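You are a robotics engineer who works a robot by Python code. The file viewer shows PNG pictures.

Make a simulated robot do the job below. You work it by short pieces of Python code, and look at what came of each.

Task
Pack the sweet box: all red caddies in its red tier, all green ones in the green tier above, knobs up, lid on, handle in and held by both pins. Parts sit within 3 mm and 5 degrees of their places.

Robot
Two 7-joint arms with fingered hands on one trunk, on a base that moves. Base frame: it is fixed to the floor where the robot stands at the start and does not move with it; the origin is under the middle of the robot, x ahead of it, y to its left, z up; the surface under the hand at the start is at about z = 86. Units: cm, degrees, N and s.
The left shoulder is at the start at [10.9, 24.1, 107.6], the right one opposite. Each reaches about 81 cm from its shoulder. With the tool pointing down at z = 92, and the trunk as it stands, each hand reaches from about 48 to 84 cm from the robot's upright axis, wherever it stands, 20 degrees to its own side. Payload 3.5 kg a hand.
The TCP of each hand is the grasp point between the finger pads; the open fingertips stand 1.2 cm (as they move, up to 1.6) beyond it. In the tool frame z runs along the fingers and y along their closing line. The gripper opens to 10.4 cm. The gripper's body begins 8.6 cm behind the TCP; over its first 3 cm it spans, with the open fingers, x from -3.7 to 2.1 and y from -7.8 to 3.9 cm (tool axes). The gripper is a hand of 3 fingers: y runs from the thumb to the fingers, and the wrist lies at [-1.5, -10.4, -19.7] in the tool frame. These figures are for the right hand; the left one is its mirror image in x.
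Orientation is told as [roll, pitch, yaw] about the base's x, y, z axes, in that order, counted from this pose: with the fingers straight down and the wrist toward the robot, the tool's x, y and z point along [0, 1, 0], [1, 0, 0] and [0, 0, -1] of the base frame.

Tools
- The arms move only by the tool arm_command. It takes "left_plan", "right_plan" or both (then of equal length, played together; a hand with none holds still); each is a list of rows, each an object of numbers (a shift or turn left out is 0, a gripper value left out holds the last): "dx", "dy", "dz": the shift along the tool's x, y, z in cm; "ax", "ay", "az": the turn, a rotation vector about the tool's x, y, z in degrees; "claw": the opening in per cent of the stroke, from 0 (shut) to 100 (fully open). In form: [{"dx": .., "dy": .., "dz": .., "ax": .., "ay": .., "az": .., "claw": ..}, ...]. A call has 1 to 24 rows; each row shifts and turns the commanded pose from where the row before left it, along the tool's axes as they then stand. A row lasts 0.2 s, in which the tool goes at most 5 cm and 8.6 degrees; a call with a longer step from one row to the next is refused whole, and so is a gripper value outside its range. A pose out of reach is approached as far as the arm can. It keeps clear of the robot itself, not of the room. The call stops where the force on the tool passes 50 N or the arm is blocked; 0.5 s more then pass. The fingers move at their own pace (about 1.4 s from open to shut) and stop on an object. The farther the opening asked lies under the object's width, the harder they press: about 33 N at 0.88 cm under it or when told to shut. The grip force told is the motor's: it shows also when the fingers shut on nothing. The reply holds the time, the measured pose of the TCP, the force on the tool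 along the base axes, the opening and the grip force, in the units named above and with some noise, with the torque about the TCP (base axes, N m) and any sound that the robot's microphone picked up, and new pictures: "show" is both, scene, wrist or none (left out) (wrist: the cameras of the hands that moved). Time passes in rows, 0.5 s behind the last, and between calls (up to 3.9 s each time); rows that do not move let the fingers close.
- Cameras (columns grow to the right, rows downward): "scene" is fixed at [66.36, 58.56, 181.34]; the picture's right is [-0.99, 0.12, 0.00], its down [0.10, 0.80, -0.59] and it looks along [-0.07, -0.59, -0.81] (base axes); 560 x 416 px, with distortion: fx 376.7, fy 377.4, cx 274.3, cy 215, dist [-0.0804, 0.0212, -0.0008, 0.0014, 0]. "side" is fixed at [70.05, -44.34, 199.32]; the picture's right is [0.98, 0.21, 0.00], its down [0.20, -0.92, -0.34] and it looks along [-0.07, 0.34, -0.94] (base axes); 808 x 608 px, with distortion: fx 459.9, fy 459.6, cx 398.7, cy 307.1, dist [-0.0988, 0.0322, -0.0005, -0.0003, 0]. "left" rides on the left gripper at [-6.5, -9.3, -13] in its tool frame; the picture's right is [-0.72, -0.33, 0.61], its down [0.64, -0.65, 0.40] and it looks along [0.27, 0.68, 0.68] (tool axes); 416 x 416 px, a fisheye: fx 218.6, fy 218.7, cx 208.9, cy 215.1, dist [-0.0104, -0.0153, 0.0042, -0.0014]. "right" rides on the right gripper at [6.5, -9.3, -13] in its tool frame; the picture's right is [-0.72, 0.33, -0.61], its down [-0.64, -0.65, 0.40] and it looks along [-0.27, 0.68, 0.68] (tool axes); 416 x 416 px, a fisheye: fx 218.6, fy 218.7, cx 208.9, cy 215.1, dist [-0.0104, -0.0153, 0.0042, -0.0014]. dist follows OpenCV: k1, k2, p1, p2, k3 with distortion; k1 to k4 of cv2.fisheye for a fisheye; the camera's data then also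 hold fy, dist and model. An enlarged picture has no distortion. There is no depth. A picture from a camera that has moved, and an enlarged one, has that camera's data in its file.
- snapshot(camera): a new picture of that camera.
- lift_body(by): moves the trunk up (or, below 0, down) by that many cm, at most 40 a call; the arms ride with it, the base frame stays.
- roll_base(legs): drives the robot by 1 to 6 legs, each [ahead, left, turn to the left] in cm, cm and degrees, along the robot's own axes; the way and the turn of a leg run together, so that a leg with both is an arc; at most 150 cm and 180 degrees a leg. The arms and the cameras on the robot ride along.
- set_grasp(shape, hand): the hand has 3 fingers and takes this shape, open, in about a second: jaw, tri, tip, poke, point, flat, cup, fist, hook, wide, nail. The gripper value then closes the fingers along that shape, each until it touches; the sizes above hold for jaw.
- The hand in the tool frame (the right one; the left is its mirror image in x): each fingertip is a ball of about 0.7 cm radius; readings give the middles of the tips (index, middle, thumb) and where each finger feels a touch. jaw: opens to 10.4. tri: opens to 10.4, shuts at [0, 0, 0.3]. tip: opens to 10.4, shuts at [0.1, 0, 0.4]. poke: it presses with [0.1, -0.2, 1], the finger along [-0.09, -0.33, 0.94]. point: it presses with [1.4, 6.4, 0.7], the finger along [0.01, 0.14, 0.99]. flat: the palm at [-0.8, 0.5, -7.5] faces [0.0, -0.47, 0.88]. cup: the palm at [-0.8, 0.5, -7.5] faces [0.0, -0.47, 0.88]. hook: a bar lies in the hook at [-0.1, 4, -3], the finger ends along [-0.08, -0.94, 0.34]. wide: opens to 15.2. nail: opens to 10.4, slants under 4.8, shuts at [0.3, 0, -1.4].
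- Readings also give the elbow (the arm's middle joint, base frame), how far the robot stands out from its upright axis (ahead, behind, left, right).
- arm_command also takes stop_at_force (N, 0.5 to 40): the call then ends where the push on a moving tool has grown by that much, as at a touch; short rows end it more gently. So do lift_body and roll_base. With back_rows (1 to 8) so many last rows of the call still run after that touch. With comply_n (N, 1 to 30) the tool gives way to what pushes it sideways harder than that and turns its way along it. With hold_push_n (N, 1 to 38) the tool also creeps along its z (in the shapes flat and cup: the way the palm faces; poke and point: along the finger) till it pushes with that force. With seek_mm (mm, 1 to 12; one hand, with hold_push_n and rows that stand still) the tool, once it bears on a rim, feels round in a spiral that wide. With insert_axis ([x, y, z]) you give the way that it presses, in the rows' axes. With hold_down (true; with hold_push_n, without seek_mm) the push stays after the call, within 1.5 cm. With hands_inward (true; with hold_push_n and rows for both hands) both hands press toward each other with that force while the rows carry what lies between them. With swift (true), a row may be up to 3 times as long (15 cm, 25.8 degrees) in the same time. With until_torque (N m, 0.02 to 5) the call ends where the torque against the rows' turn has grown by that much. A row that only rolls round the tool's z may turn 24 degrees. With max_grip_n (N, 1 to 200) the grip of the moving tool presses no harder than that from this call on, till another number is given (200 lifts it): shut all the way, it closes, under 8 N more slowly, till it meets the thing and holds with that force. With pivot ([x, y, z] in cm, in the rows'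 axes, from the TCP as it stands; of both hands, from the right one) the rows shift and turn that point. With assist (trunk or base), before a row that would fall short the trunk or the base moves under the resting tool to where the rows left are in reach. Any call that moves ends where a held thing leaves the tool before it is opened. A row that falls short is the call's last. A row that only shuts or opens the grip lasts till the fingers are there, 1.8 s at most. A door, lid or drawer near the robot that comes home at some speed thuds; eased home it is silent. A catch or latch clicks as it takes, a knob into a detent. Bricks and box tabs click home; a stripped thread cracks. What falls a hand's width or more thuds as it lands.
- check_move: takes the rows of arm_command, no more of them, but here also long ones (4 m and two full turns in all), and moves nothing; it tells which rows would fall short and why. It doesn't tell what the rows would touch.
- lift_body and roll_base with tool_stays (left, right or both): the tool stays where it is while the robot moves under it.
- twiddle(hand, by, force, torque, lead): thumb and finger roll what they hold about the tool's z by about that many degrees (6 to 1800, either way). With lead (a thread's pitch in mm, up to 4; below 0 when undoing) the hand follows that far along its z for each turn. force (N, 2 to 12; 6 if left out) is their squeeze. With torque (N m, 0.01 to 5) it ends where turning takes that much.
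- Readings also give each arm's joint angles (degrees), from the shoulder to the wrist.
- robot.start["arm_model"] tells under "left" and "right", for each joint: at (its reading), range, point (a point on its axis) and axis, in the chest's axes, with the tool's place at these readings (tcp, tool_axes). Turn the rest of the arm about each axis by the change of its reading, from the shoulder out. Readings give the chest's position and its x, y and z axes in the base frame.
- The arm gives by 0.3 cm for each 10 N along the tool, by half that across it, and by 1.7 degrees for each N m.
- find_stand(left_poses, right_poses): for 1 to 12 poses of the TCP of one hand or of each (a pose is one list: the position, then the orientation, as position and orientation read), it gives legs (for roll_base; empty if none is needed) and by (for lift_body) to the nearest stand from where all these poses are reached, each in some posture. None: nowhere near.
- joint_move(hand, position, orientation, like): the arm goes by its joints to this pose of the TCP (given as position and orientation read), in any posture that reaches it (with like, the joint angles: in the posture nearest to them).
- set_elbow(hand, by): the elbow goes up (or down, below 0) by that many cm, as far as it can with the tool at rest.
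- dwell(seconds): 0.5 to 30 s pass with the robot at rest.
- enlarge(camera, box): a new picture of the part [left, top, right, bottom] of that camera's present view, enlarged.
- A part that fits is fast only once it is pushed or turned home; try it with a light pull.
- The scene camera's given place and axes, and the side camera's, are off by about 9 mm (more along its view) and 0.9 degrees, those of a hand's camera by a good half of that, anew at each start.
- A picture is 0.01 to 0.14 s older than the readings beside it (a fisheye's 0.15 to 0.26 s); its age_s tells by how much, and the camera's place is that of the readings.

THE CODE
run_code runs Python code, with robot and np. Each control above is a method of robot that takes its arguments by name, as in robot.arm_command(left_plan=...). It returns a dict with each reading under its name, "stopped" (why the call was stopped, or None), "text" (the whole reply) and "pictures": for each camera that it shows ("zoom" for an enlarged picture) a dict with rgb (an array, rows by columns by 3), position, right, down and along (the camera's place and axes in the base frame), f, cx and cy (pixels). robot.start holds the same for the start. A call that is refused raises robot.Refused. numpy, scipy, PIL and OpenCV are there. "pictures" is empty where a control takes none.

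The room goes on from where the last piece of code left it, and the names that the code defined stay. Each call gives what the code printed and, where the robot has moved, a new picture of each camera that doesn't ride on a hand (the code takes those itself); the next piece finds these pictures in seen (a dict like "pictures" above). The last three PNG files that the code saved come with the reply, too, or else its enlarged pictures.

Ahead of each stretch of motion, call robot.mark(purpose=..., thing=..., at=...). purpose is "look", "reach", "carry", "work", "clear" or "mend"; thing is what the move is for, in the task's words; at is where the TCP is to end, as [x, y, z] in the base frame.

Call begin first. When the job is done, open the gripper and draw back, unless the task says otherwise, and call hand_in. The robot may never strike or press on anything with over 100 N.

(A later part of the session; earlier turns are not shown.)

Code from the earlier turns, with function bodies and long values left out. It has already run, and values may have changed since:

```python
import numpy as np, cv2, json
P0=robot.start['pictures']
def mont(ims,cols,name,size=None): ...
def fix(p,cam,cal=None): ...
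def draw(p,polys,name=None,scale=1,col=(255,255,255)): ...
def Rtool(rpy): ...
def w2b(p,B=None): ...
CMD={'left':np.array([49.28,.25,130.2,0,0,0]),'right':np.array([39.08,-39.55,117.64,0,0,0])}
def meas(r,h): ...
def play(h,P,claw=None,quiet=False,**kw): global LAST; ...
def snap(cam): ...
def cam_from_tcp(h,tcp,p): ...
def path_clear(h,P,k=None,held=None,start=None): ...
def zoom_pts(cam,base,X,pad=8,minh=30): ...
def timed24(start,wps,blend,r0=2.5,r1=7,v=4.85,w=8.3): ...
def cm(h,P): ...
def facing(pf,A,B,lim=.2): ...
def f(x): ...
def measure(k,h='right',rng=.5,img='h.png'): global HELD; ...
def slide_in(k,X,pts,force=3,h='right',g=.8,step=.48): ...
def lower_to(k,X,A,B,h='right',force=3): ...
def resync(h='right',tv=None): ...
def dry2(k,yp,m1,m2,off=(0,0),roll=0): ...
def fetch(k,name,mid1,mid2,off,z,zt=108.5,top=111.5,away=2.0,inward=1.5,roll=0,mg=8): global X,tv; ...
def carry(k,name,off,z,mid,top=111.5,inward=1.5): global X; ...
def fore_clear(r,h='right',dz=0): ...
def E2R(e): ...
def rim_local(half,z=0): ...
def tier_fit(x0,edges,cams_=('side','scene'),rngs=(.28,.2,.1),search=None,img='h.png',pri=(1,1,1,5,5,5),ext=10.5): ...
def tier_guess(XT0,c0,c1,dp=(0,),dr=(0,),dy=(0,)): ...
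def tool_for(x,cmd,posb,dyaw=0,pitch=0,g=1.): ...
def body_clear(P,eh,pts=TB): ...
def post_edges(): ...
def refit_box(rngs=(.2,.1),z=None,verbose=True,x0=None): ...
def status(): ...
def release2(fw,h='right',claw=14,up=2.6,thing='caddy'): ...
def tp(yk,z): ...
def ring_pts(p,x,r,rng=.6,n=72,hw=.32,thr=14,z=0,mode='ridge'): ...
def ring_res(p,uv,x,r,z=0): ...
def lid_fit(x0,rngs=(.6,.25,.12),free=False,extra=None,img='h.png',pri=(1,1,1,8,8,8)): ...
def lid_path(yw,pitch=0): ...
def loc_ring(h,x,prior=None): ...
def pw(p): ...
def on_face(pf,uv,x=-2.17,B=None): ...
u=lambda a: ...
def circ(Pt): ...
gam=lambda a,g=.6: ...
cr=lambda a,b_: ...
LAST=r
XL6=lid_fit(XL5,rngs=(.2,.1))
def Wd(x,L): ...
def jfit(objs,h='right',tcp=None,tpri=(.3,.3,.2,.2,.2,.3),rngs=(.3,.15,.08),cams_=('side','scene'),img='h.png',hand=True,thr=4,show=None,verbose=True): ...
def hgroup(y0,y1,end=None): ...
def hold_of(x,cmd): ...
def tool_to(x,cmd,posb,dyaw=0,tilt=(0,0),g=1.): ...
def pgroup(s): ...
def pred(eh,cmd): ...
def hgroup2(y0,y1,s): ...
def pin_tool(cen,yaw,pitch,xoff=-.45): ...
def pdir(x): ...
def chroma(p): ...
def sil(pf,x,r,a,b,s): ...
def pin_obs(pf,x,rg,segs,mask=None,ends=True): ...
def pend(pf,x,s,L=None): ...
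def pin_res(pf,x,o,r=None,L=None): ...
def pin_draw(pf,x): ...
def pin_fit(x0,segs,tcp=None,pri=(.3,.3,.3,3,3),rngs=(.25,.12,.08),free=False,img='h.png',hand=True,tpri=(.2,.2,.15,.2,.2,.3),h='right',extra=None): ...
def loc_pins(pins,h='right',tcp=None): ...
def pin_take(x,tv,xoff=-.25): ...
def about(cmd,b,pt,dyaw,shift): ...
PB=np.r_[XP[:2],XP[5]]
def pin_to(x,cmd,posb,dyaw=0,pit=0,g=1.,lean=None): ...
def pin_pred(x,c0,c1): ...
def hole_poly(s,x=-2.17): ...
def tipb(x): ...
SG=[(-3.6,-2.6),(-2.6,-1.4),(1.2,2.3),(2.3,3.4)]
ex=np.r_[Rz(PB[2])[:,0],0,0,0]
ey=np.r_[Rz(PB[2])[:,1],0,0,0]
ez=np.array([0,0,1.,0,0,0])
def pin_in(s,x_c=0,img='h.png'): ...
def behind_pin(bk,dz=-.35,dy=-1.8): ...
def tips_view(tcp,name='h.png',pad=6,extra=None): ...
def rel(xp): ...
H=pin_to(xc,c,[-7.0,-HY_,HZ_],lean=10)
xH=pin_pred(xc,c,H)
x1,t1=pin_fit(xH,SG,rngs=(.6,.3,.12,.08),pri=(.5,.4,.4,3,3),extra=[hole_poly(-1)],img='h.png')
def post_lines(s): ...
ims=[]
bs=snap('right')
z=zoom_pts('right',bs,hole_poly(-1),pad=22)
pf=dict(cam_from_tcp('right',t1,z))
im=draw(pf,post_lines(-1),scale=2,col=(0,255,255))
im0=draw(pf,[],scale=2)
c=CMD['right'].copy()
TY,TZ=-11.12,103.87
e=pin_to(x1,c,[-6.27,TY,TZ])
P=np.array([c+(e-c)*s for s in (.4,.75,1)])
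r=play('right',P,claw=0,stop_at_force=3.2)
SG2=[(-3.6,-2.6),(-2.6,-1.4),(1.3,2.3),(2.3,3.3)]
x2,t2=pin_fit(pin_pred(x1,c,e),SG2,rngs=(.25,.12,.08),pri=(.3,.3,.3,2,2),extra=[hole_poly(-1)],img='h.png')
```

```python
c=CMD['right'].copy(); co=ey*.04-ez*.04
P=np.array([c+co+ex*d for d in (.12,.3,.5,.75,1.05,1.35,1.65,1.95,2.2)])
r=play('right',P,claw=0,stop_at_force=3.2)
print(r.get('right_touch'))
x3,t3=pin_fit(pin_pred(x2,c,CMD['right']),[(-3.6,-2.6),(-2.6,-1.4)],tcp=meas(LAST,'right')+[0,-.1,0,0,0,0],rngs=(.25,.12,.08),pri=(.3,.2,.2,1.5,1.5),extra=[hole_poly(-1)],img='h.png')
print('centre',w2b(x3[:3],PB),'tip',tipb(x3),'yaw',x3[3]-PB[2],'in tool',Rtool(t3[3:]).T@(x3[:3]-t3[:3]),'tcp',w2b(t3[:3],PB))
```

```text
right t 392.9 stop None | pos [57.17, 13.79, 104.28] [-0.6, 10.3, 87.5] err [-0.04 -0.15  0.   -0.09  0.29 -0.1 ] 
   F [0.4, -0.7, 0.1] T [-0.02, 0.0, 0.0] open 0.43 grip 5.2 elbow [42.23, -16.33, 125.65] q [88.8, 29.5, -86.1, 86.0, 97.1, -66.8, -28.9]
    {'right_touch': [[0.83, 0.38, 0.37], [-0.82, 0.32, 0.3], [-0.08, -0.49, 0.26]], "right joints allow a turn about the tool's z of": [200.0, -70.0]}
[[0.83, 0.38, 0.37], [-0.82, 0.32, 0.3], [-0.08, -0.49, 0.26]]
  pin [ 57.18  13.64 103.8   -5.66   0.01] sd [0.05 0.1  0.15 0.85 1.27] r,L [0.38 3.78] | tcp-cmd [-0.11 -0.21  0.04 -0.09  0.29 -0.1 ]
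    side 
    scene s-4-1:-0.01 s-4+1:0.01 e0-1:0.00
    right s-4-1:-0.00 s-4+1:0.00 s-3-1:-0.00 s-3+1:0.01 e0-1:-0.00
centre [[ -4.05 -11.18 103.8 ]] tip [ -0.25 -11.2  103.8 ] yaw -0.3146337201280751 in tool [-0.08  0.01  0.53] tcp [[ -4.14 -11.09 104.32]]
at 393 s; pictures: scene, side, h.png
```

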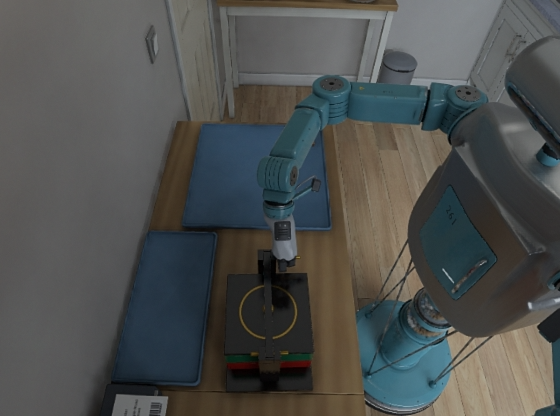

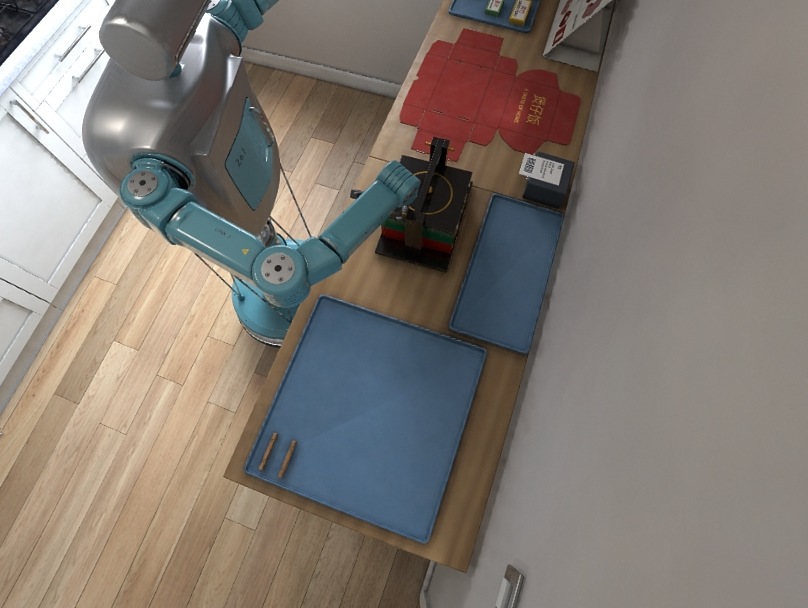

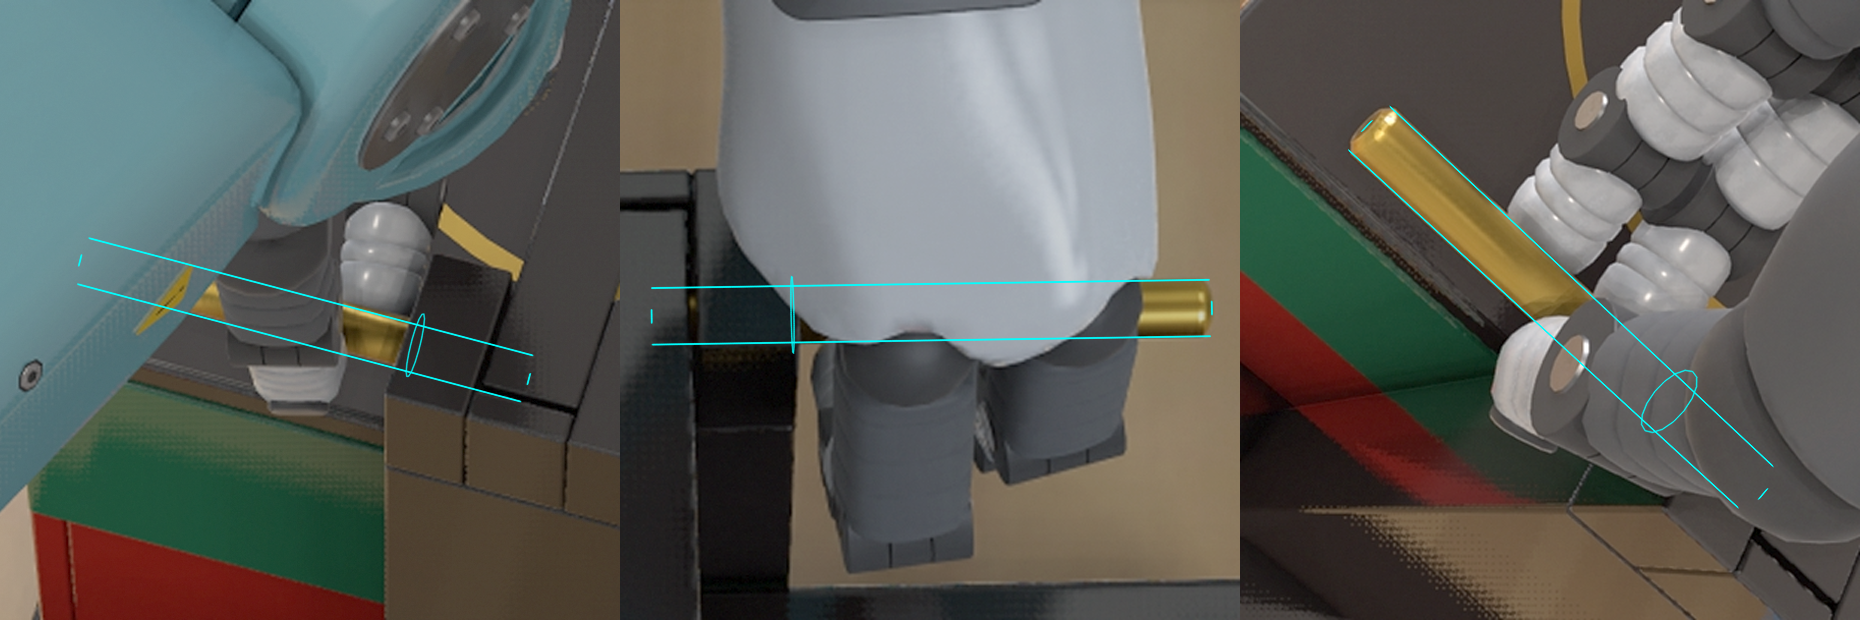

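```python
c=CMD['right'].copy()
P=np.array([c,c-ex*.15-ez*.03,c-ex*.8-ez*.15,c-ex*1.7-ez*.3,c-ex*2.3-ez*.42,c-ex*2.45-ez*.45])
robot.mark(purpose='reach',thing='second pin',at=P[-1][:3].tolist())
r=play('right',P,claw=16)
print(r.get('right_touch'))
x0=np.r_[pw([-4.05,-11.15,103.66])[0],PB[2],-4.5]
x4,t4=pin_fit(x0,[(-3.6,-2.6),(-2.6,-1.4),(-.4,.6),(.6,1.5)],tcp=meas(LAST,'right')+[0,-.1,0,0,0,0],rngs=(.4,.2,.1),pri=(.2,.2,.2,2.5,2.5),tpri=(.2,.2,.05,.2,.2,.3),extra=[hole_poly(-1)],img='h.png')
def at_tool(x,t):
    R=Rtool(t[3:]); p=R.T@(x[:3]-t[:3]); d=R.T@pdir(x); s=-p[0]/d[0]; return (p+s*d).round(2),'s',round(s,2),d.round(3)
print('centre',w2b(x4[:3],PB),'tip',tipb(x4),'yaw',x4[3]-PB[2],'at tool',at_tool(x4,t4),'tcp',w2b(t4[:3],PB))
```

```text
right t 395.5 stop None | pos [54.72, 14.04, 103.81] [-0.7, 10.1, 87.6] err [-0.05 -0.13 -0.02 -0.19  0.09 -0.  ] 
   F [-0.2, 0.4, 0.5] T [-0.02, -0.01, 0.0] open 1.48 grip 0.1 elbow [41.88, -17.12, 125.07] q [88.2, 31.6, -86.7, 93.1, 94.6, -65.3, -23.6]
    {"right joints allow a turn about the tool's z of": [200.0, -100.0]}
None
  pin [ 57.17  13.58 103.61  -3.77  -6.71] sd [0.14 0.02 0.03 0.8  1.35] r,L [0.38 3.78] | tcp-cmd [-0.04 -0.13 -0.01 -0.21  0.1   0.05]
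    side s-3+1:0.00 s-0-1:-0.01 s-0+1:0.01 s1-1:-0.01 s1+1:0.01
    scene s-0-1:-0.01 s-0+1:0.03 s1-1:-0.03 s1+1:0.02
    right s-4-1:-0.01 s-4+1:0.00 s-3+1:0.01 e0-1:0.00
centre [[ -4.06 -11.23 103.61]] tip [ -0.29 -11.13 104.05] yaw 1.5683233772132206 at tool (array([ 0.  , -0.2 ,  0.54]), 's', np.float64(-2.47), array([-0.99, -0.04, -0.1 ])) tcp [[ -6.53 -11.01 103.82]]
at 395 s; pictures: scene, side, h.png
```

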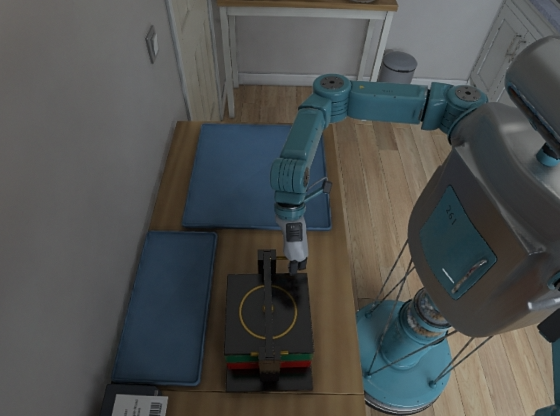

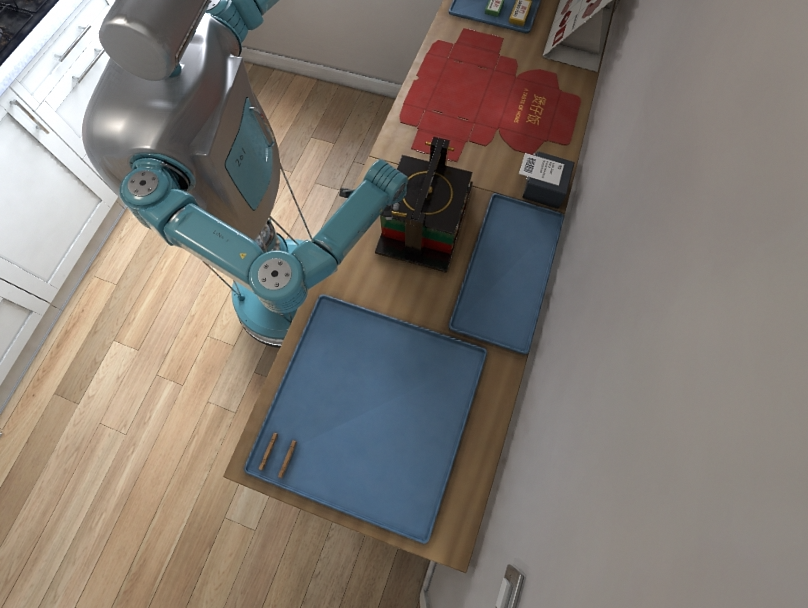

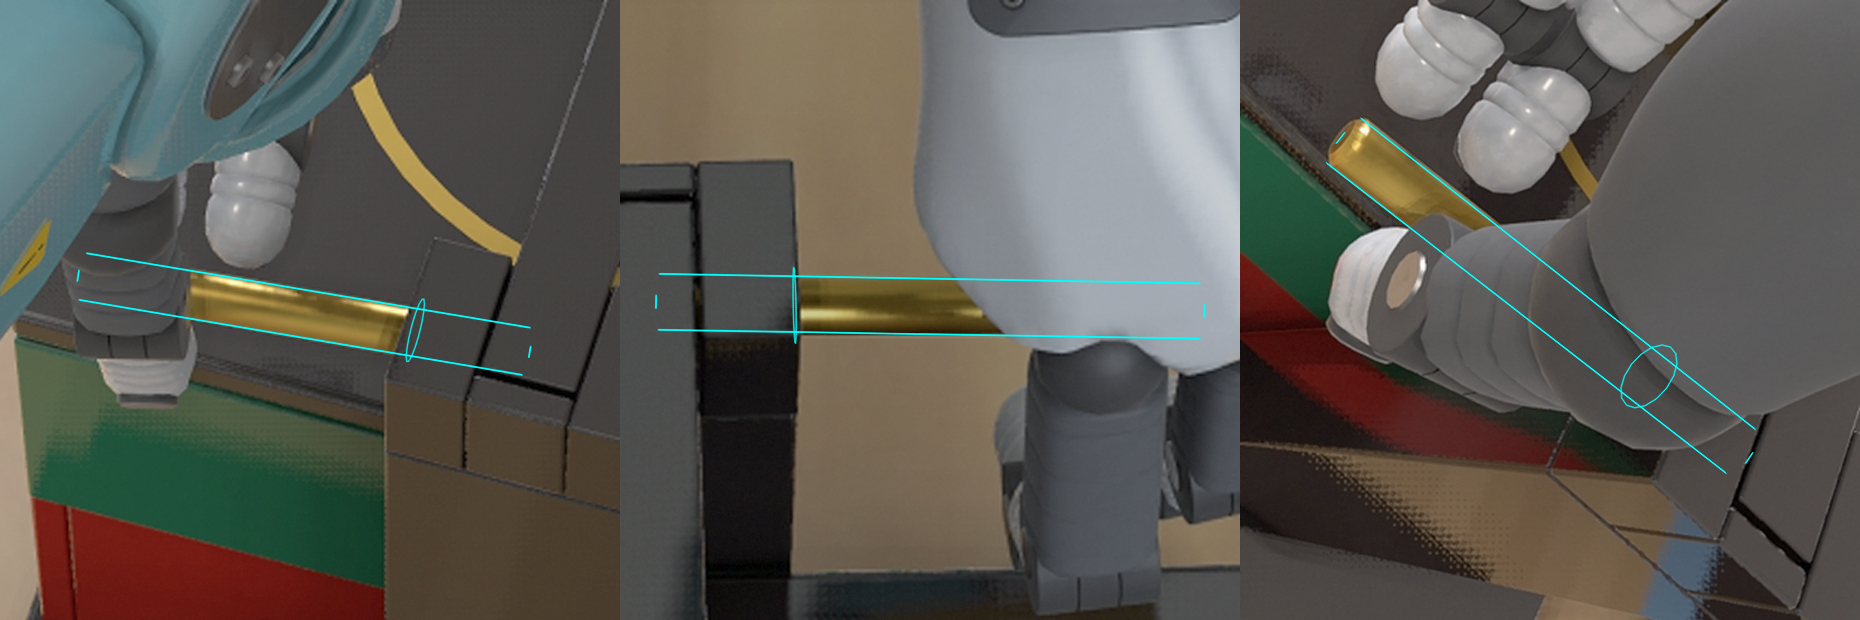

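```python
c=CMD['right'].copy(); e=c-ez*.06-ey*.03
r=play('right',np.array([e]*4),claw=0,max_grip_n=5)
print(r.get('right_touch'),r['right_fingertips'])
x5,t5=pin_fit(x4,[(-3.6,-2.6),(-.4,.6),(.6,1.5)],tcp=meas(LAST,'right')+[0,-.05,0,0,0,0],rngs=(.35,.2,.1),pri=(.2,.2,.2,2.5,2.5),tpri=(.2,.2,.05,.2,.2,.3),extra=[hole_poly(-1)],img='h.png')
print('centre',w2b(x5[:3],PB),'tip',tipb(x5),'yaw',x5[3]-PB[2],'at tool',at_tool(x5,t5),'tcp',w2b(t5[:3],PB))
```

```text
right t 397.0 stop None | pos [54.74, 14.03, 103.83] [-0.6, 10.1, 87.6] err [-0.02 -0.11  0.06 -0.09  0.09 -0.  ] 
   F [-1.1, -0.4, -0.6] T [-0.01, 0.01, -0.01] open 0.26 grip 4.8 elbow [42.1, -17.0, 125.41] q [88.2, 31.6, -86.6, 92.9, 94.7, -65.4, -23.7]
    {'left_mean force': [0.12, 0.11, 0.15], 'right_mean force': [-0.39, -0.27, 0.39], 'right_touch': [[0.88, 0.49, 0.43], [-0.92, 0.33, 0.28], [-0.13, -0.39, 0.3]], "right joints allow a turn about the tool's z of": [200.0, -100.0]}
[[0.88, 0.49, 0.43], [-0.92, 0.33, 0.28], [-0.13, -0.39, 0.3]] [[0.86, 0.99, 0.44], [-0.89, 0.89, 0.45], [-0.05, -1.01, 0.24]]
  pin [ 57.2   13.74 103.6   -5.25  -6.91] sd [0.14 0.02 0.03 1.31 1.79] r,L [0.38 3.78] | tcp-cmd [-0.05 -0.2   0.07 -0.1   0.1   0.01]
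    side s-0-1:-0.02 s-0+1:0.01 s1-1:0.00 s1+1:-0.00
    scene s-0-1:-0.02 s-0+1:0.02 s1-1:-0.02 s1+1:0.02
    right s-4-1:-0.01 s-4+1:0.02 e0-1:-0.00
centre [[ -4.04 -11.08 103.6 ]] tip [ -0.27 -11.07 104.06] yaw 0.09460569466799029 at tool (array([0.  , 0.12, 0.52]), 's', np.float64(-2.51), array([-0.99, -0.07, -0.1 ])) tcp [[ -6.54 -11.11 103.83]]
at 397 s; pictures: scene, side, h.png
```

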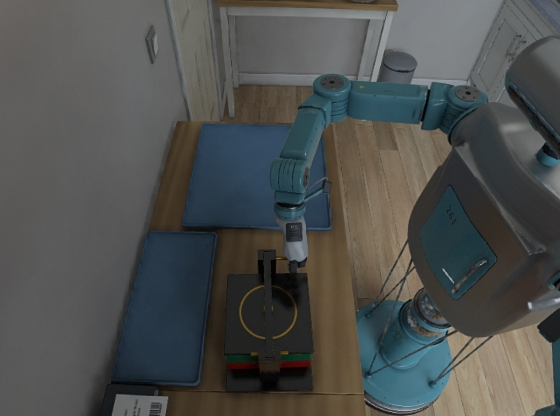

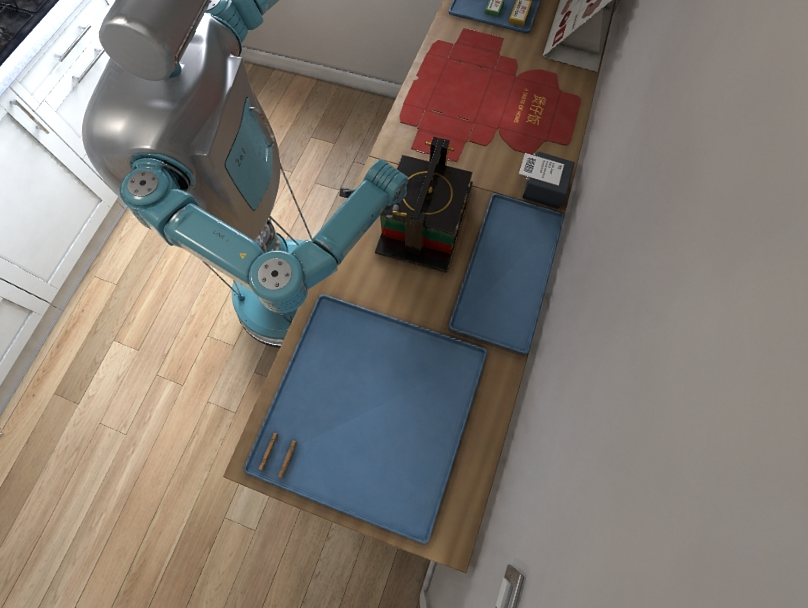

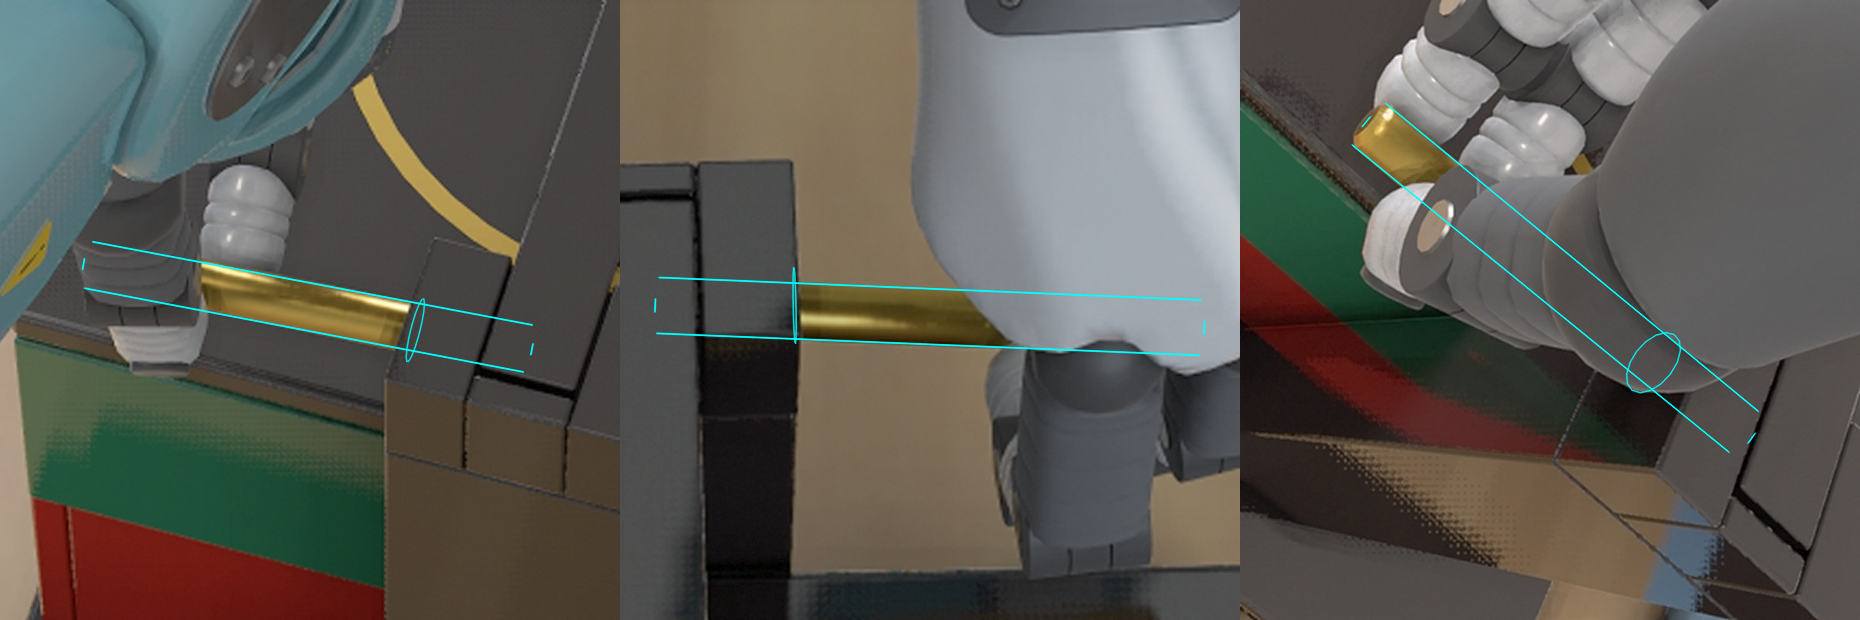

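```python
c=CMD['right'].copy(); xx=x5.copy(); xx[4]=-6.5
e=pin_to(xx,c,[-3.85,-11.13,103.86]); print(e-c)
P=np.array([c+(e-c)*.5,e]+[e+ex*d for d in (.3,.6,.85,1.1,1.4,1.75,2.05)])
robot.mark(purpose='work',thing='second pin',at=P[-1][:3].tolist())
r=play('right',P,claw=0,stop_at_force=3.5)
print(r.get('right_touch'))
x6,t6=pin_fit(pin_pred(xx,c,CMD['right']),[(-3.7,-2.9),(-1.5,-.6)],tcp=meas(LAST,'right')+[0,-.05,0,0,0,0],rngs=(.3,.2,.1),pri=(.3,.1,.1,1.5,1.5),tpri=(.1,.2,.05,.2,.2,.3),extra=[hole_poly(-1)],img='h.png')
print('centre',w2b(x6[:3],PB),'tip',tipb(x6),'yaw',x6[3]-PB[2],'at tool',at_tool(x6,t6),'tcp',w2b(t6[:3],PB))
```

```text
[ 0.22 -0.07  0.54  6.58 -0.39  1.03]
right t 399.2 stop None | pos [57.04, 13.78, 104.44] [5.8, 9.6, 88.3] err [ 0.01 -0.1   0.13 -0.28 -0.01 -0.33] 
   F [-0.7, -0.8, 0.8] T [-0.01, 0.0, -0.01] open 0.25 grip 5.1 elbow [42.64, -15.08, 125.31] q [88.3, 27.5, -85.3, 79.2, 103.7, -70.5, -32.7]
    {'right_touch': [[0.92, 0.47, 0.41], [-0.9, 0.28, 0.31], [-0.03, -0.34, 0.41]], "right joints allow a turn about the tool's z of": [190.0, -50.0]}
[[0.92, 0.47, 0.41], [-0.9, 0.28, 0.31], [-0.03, -0.34, 0.41]]
  pin [ 59.51  13.47 103.85  -5.53   0.03] sd [0.11 0.05 0.09 1.25 1.41] r,L [0.38 3.78] | tcp-cmd [ 0.   -0.18  0.13 -0.28 -0.01 -0.33]
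    side s-2-1:-0.01 s-2+1:0.01
    scene 
    right s-4-1:-0.00 s-4+1:0.01 e0-1:-0.00
centre [[ -1.72 -11.13 103.85]] tip [  2.08 -11.15 103.84] yaw -0.18795657349902317 at tool (array([0.  , 0.1 , 0.59]), 's', np.float64(-2.55), array([-0.99, -0.07, -0.09])) tcp [[ -4.21 -11.13 104.44]]
at 399 s; pictures: scene, side, h.png
```

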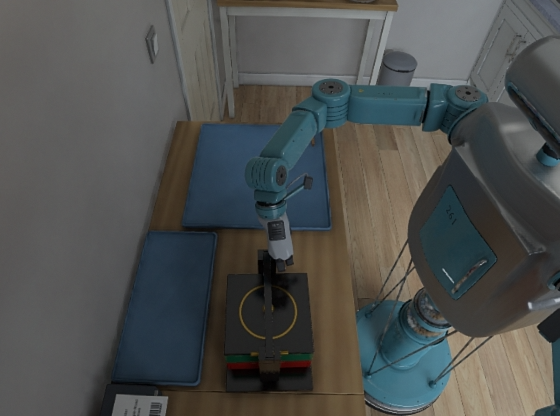

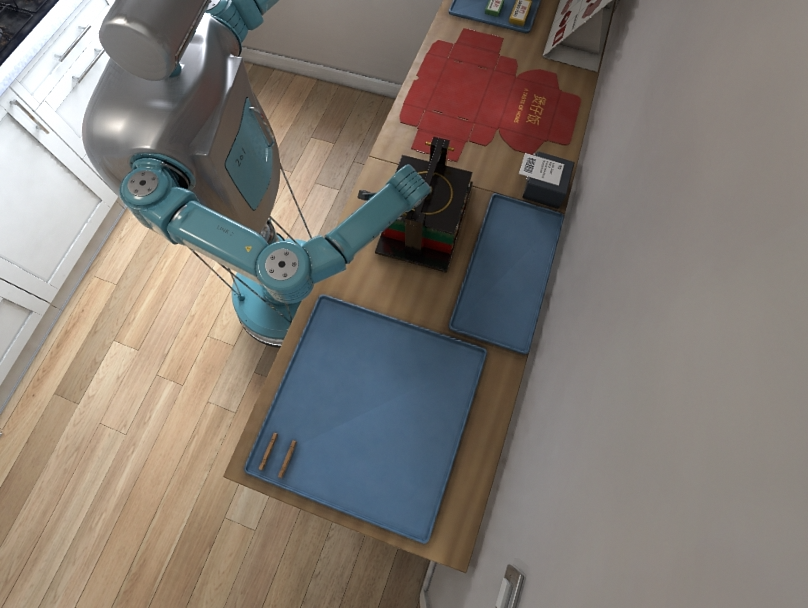

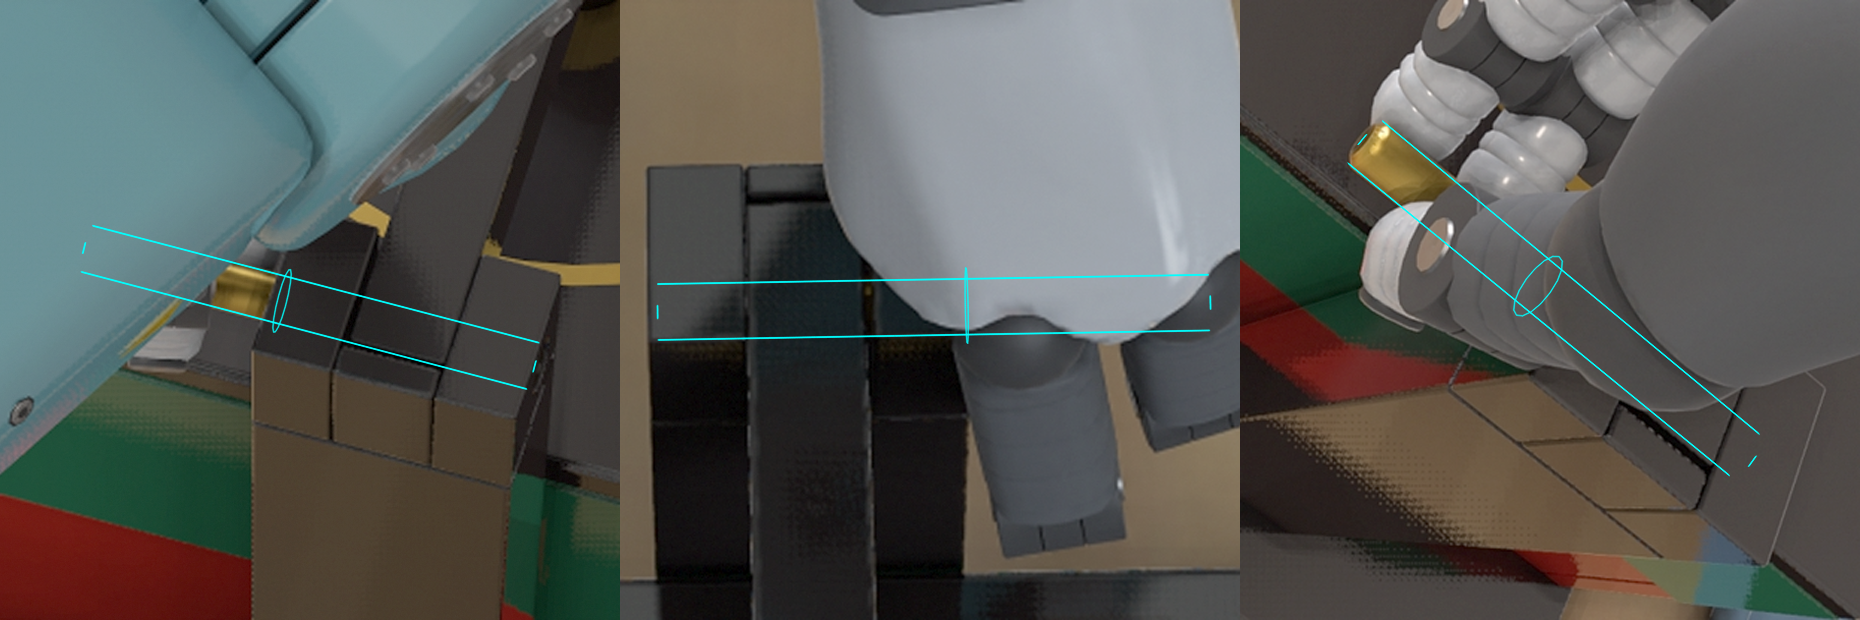

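```python
c=CMD['right'].copy()
robot.mark(purpose='reach',thing='second pin',at=(c-ex*3.2-ey*1.62)[:3].tolist())
r=behind_pin(3.2,dz=.06,dy=-1.64)
print(r.get('right_touch'))
t7=meas(LAST,'right')+[-.03,-.08,0,0,0,0]
x7,t7=pin_fit(np.r_[pw([-1.72,-11.13,103.8])[0],PB[2],0],[(-3.6,-2.6),(-2.6,-1.6),(-1.6,-.7)],tcp=t7,rngs=(.3,.2,.1),pri=(.3,.1,.1,1.5,1.),tpri=(.2,.2,.05,.2,.2,.3),extra=[hole_poly(-1)],img='h.png')
T=np.array(LAST['right_fingertips'])@Rtool(t7[3:]).T+t7[:3]
print('centre',w2b(x7[:3],PB),'rear',w2b(x7[:3]-3.8*pdir(x7),PB),'tips',w2b(T,PB))
```

```text
right t 402.1 stop None | pos [53.74, 12.47, 104.31] [-0.2, 9.8, 88.3] err [ 0.05 -0.07 -0.06 -0.2   0.19 -0.33] 
   F [-0.4, -0.2, 0.6] T [-0.03, 0.01, -0.01] open 1.51 grip 0.0 elbow [41.16, -18.97, 125.44] q [88.5, 35.3, -86.4, 96.6, 96.2, -65.7, -24.5]
    {"right joints allow a turn about the tool's z of": [190.0, -140.0]}
None
  pin [ 59.52  13.44 103.81  -3.6   -0.14] sd [0.03 0.02 0.03 0.48 0.65] r,L [0.38 3.78] | tcp-cmd [-0.01 -0.15 -0.06 -0.2   0.19 -0.33]
    side s-4-1:-0.00 s-4+1:0.01 s-3-1:0.00 s-3+1:-0.01 s-2-1:0.00 s-2+1:-0.00 e0-1:-0.01
    scene s-4-1:-0.01 s-4+1:0.01 s-3-1:-0.01 s-3+1:0.01 s-2-1:-0.01 s-2+1:0.02 e0-1:0.01
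    right e0-1:-0.00
centre [[ -1.7  -11.16 103.81]] rear [[ -5.5  -11.28 103.8 ]] tips [[ -8.43 -11.31 103.63]
 [ -6.68 -11.06 103.71]
 [ -7.33 -14.42 104.31]]
at 402 s; pictures: scene, side, h.png
```

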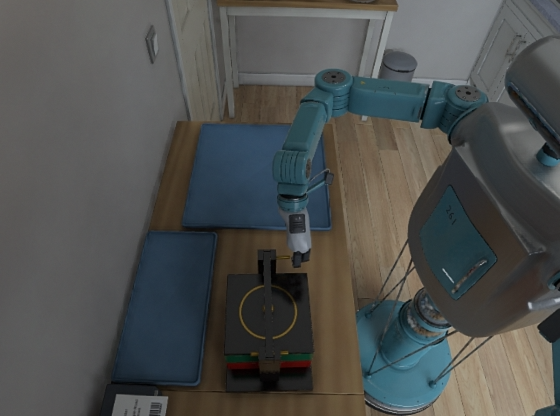

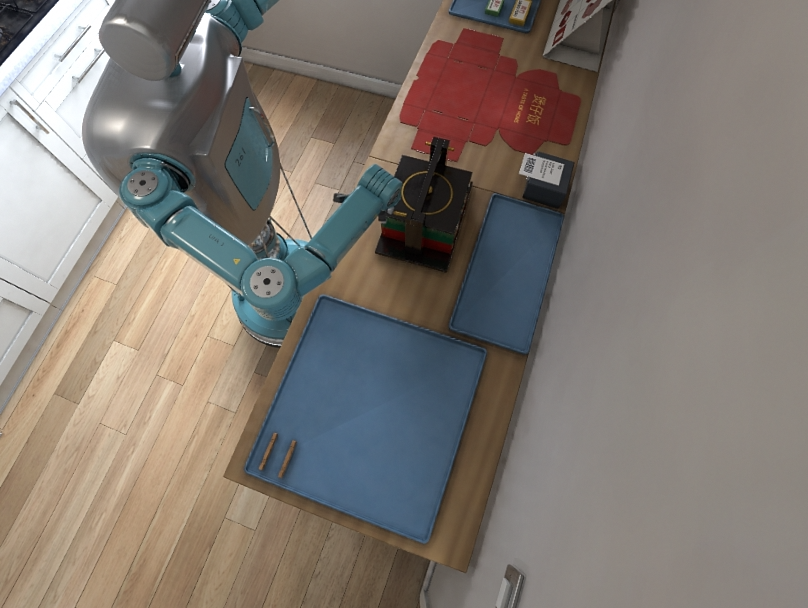

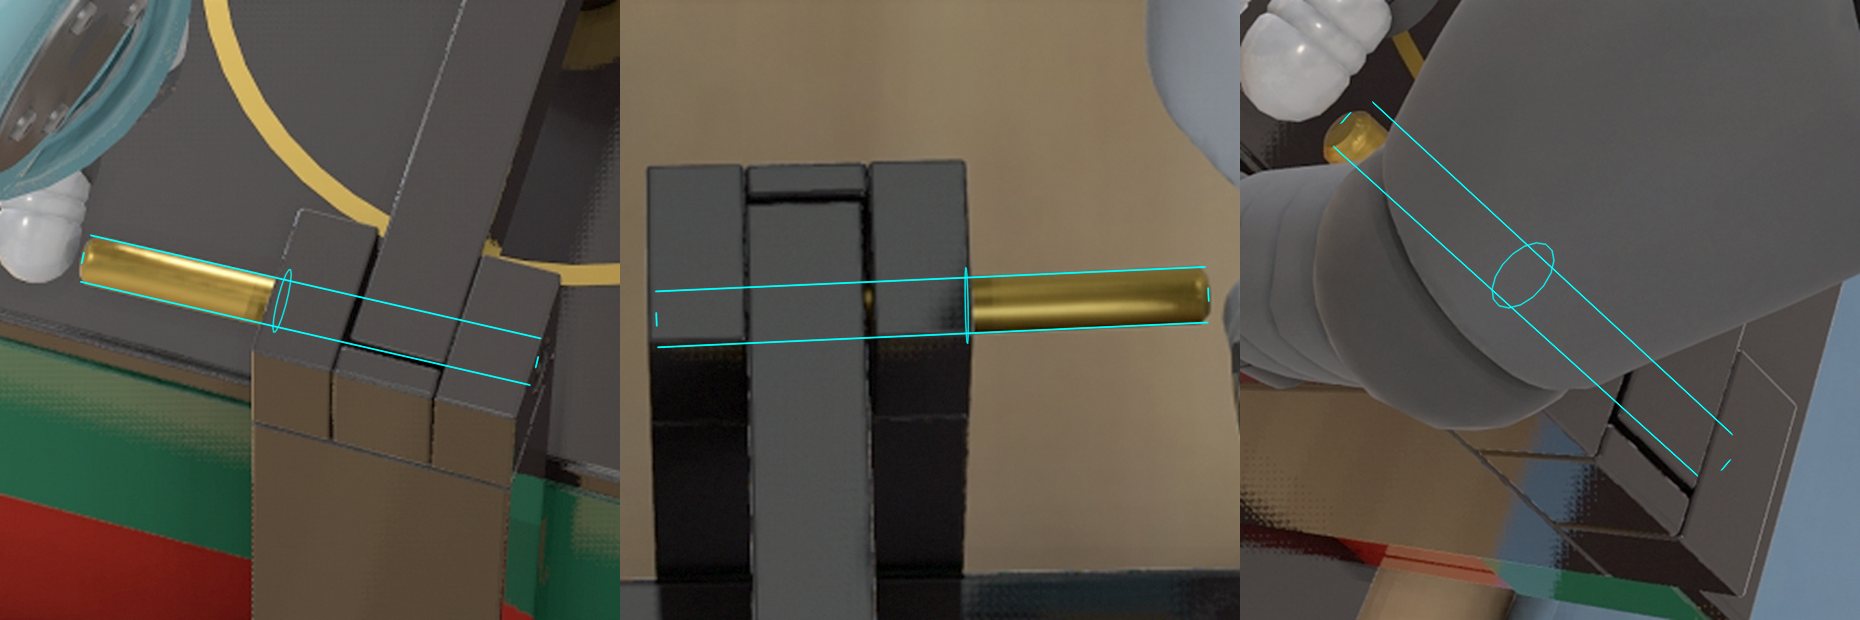

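```python
c=CMD['right'].copy()
P=np.array([c+ex*d+(ez*.06-ey*.08)*min(1,d/.3) for d in (.3,.7,1.1,1.45,1.75,1.93)])
robot.mark(purpose='work',thing='second pin',at=P[-1][:3].tolist())
r=play('right',P,claw=18,stop_at_force=5)
print(r.get('right_touch'))
x=pin_in(-1,0)
```

```text
right t 403.7 stop None | pos [55.63, 12.05, 104.41] [0.0, 9.8, 88.4] err [ 0.03 -0.24 -0.02  0.    0.19 -0.23] 
   F [-0.2, 0.6, -0.1] T [0.01, -0.01, 0.0] open 1.51 grip 0.0 elbow [41.23, -18.32, 125.54] q [88.3, 33.8, -85.5, 91.3, 97.6, -67.0, -28.6]
    {"right joints allow a turn about the tool's z of": [200.0, -120.0]}
None
  pin [ 61.24  13.31 103.8   -3.7   -0.08] sd [0.02 0.02 0.03 0.27 0.44] r,L [0.38 3.78] | tcp-cmd [ 0.33 -0.24 -0.02  0.    0.19 -0.23]
    side s-4-1:-0.01 s-4+1:0.01 s2-1:-0.01 s2+1:0.00 e0-1:-0.00 e0+1:-0.02
    scene s-4-1:-0.02 s-4+1:0.02 s2-1:-0.02 s2+1:0.02 e0-1:0.00 e0+1:0.02
centre [[  0.03 -11.13 103.8 ]]
at 404 s; pictures: scene, side, h.png
```

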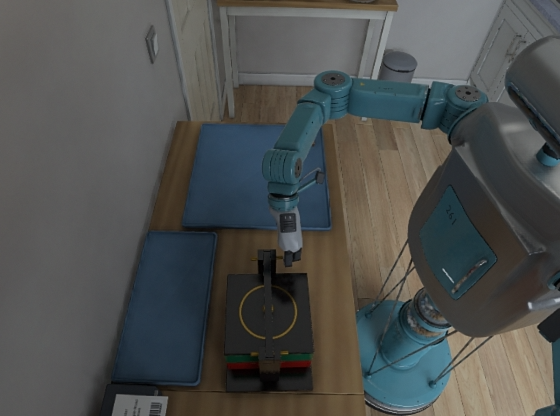

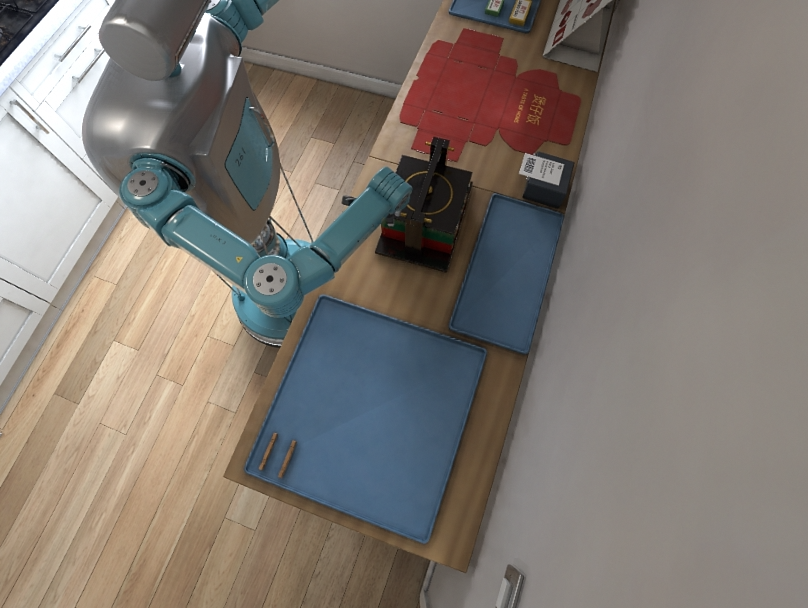

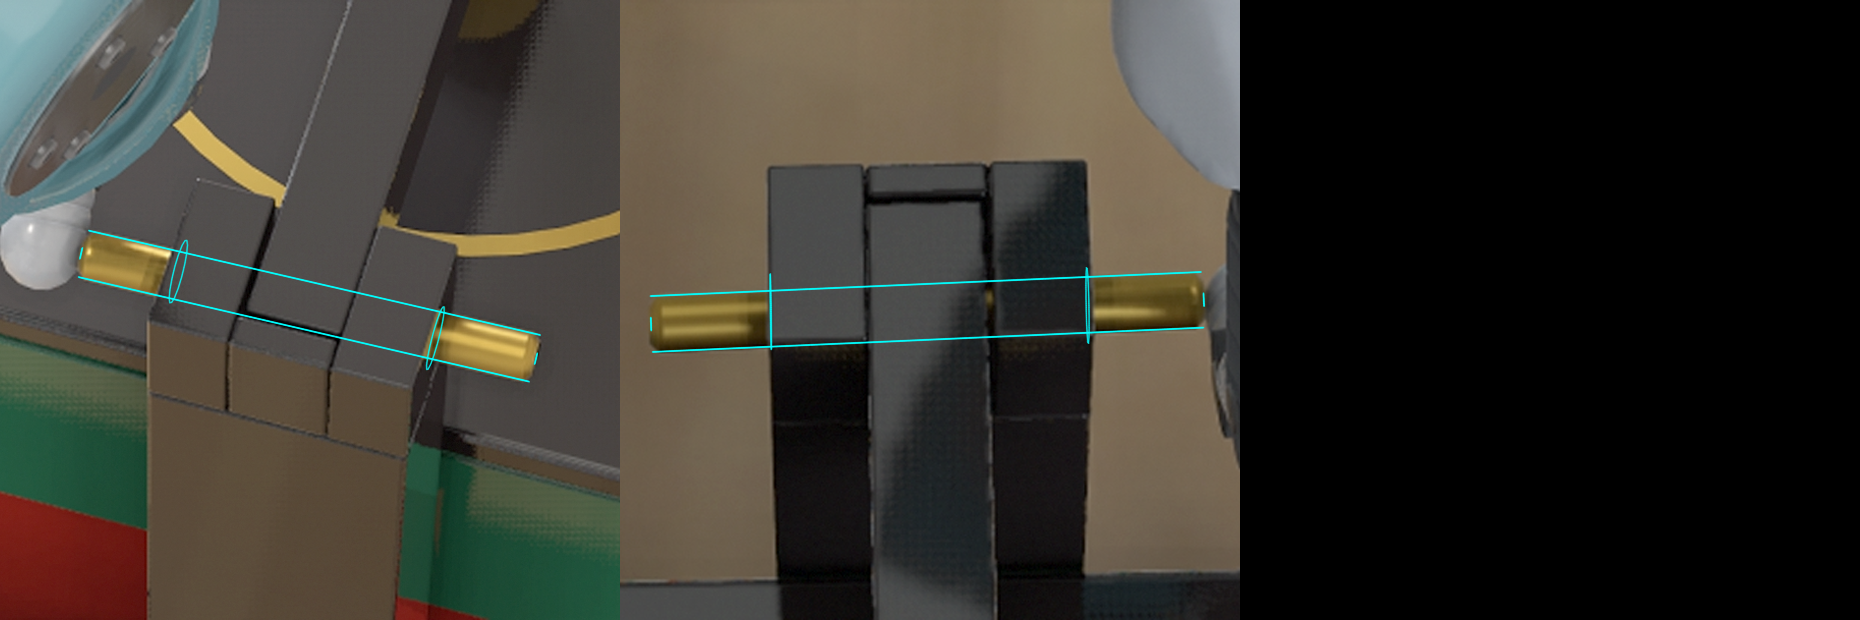

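```python
c=CMD['right'].copy()
wps=[c-ex*2.5+ez*1.0,np.r_[50,2,112,0,8,80],np.r_[49,-8,115,0,5,70]]
P=timed24(c,wps,2.5,r0=3,r1=3.5); print(len(P),cm('right',P),path_clear('right',P))
cl=np.clip(np.linspace(-15,130,len(P)),18,100)
robot.mark(purpose='clear',thing='sweet box',at=P[-1][:3].tolist())
r=play('right',P,claw=cl.tolist())
xa=pin_in(1,0,img='ha.png'); xb=pin_in(-1,0,img='hb.png')
ims=[]
pts=pw(np.array([[x_,y_,z_] for x_ in (-10.5,10.5) for y_ in (-13.5,13.5) for z_ in (86,105)]))
for c_ in ('side','scene'):
    z=zoom_pts(c_,P0[c_],pts,pad=6); pf=dict(z); pf['rgb']=gam(pf['rgb'],.65); im=draw(pf,[],scale=800/pf['rgb'].shape[0]); ims.append(im[:800,(im.shape[1]-800)//2:][:,:800])
mont(ims,2,'h.png')
print(XL6)
```

```text
9 every row is in reach (np.float64(2.4), None)
right t 406.1 stop None | pos [48.81, -8.03, 115.12] [-0.5, 5.1, 70.0] err [-0.19 -0.03  0.12 -0.5   0.1   0.  ] 
   F [0.3, 0.3, 0.3] T [-0.01, 0.02, -0.01] open 9.95 grip 0.0 elbow [26.07, -33.88, 128.87] q [96.0, 76.2, -76.2, 115.5, 110.1, -74.4, -25.2]
    {"right joints allow a turn about the tool's z of": [190.0, -160.0]}
  pin [ 63.29  35.45 103.79  -4.34  -0.02] sd [0.02 0.01 0.02 0.18 0.37] r,L [0.38 3.78] | tcp-cmd [ 0.11 -0.03  0.12 -0.5   0.1   0.  ]
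    side s-4-1:-0.01 s-4+1:0.01 s2-1:-0.02 s2+1:0.02 e0-1:-0.00 e0+1:-0.02
    scene s-4-1:-0.01 s-4+1:0.01 s2-1:-0.01 s2+1:0.01 e0-1:0.00 e0+1:0.02
centre [[  0.    11.11 103.79]]
  pin [ 61.25  13.31 103.8   -3.87   0.05] sd [0.02 0.01 0.02 0.23 0.37] r,L [0.38 3.78] | tcp-cmd [ 0.11 -0.03  0.12 -0.5   0.1   0.  ]
    side s-4-1:0.01 s-4+1:-0.01 s2-1:-0.01 s2+1:0.00 e0-1:-0.00 e0+1:-0.01
    scene s-4-1:-0.01 s-4+1:0.02 s2-1:-0.02 s2+1:0.02 e0-1:0.01 e0+1:0.02
centre [[  0.03 -11.12 103.8 ]]
[62.2  24.31 98.82 -0.02 -0.09 -5.44]
at 406 s; pictures: scene, side, ha.png, hb.png, h.png
```

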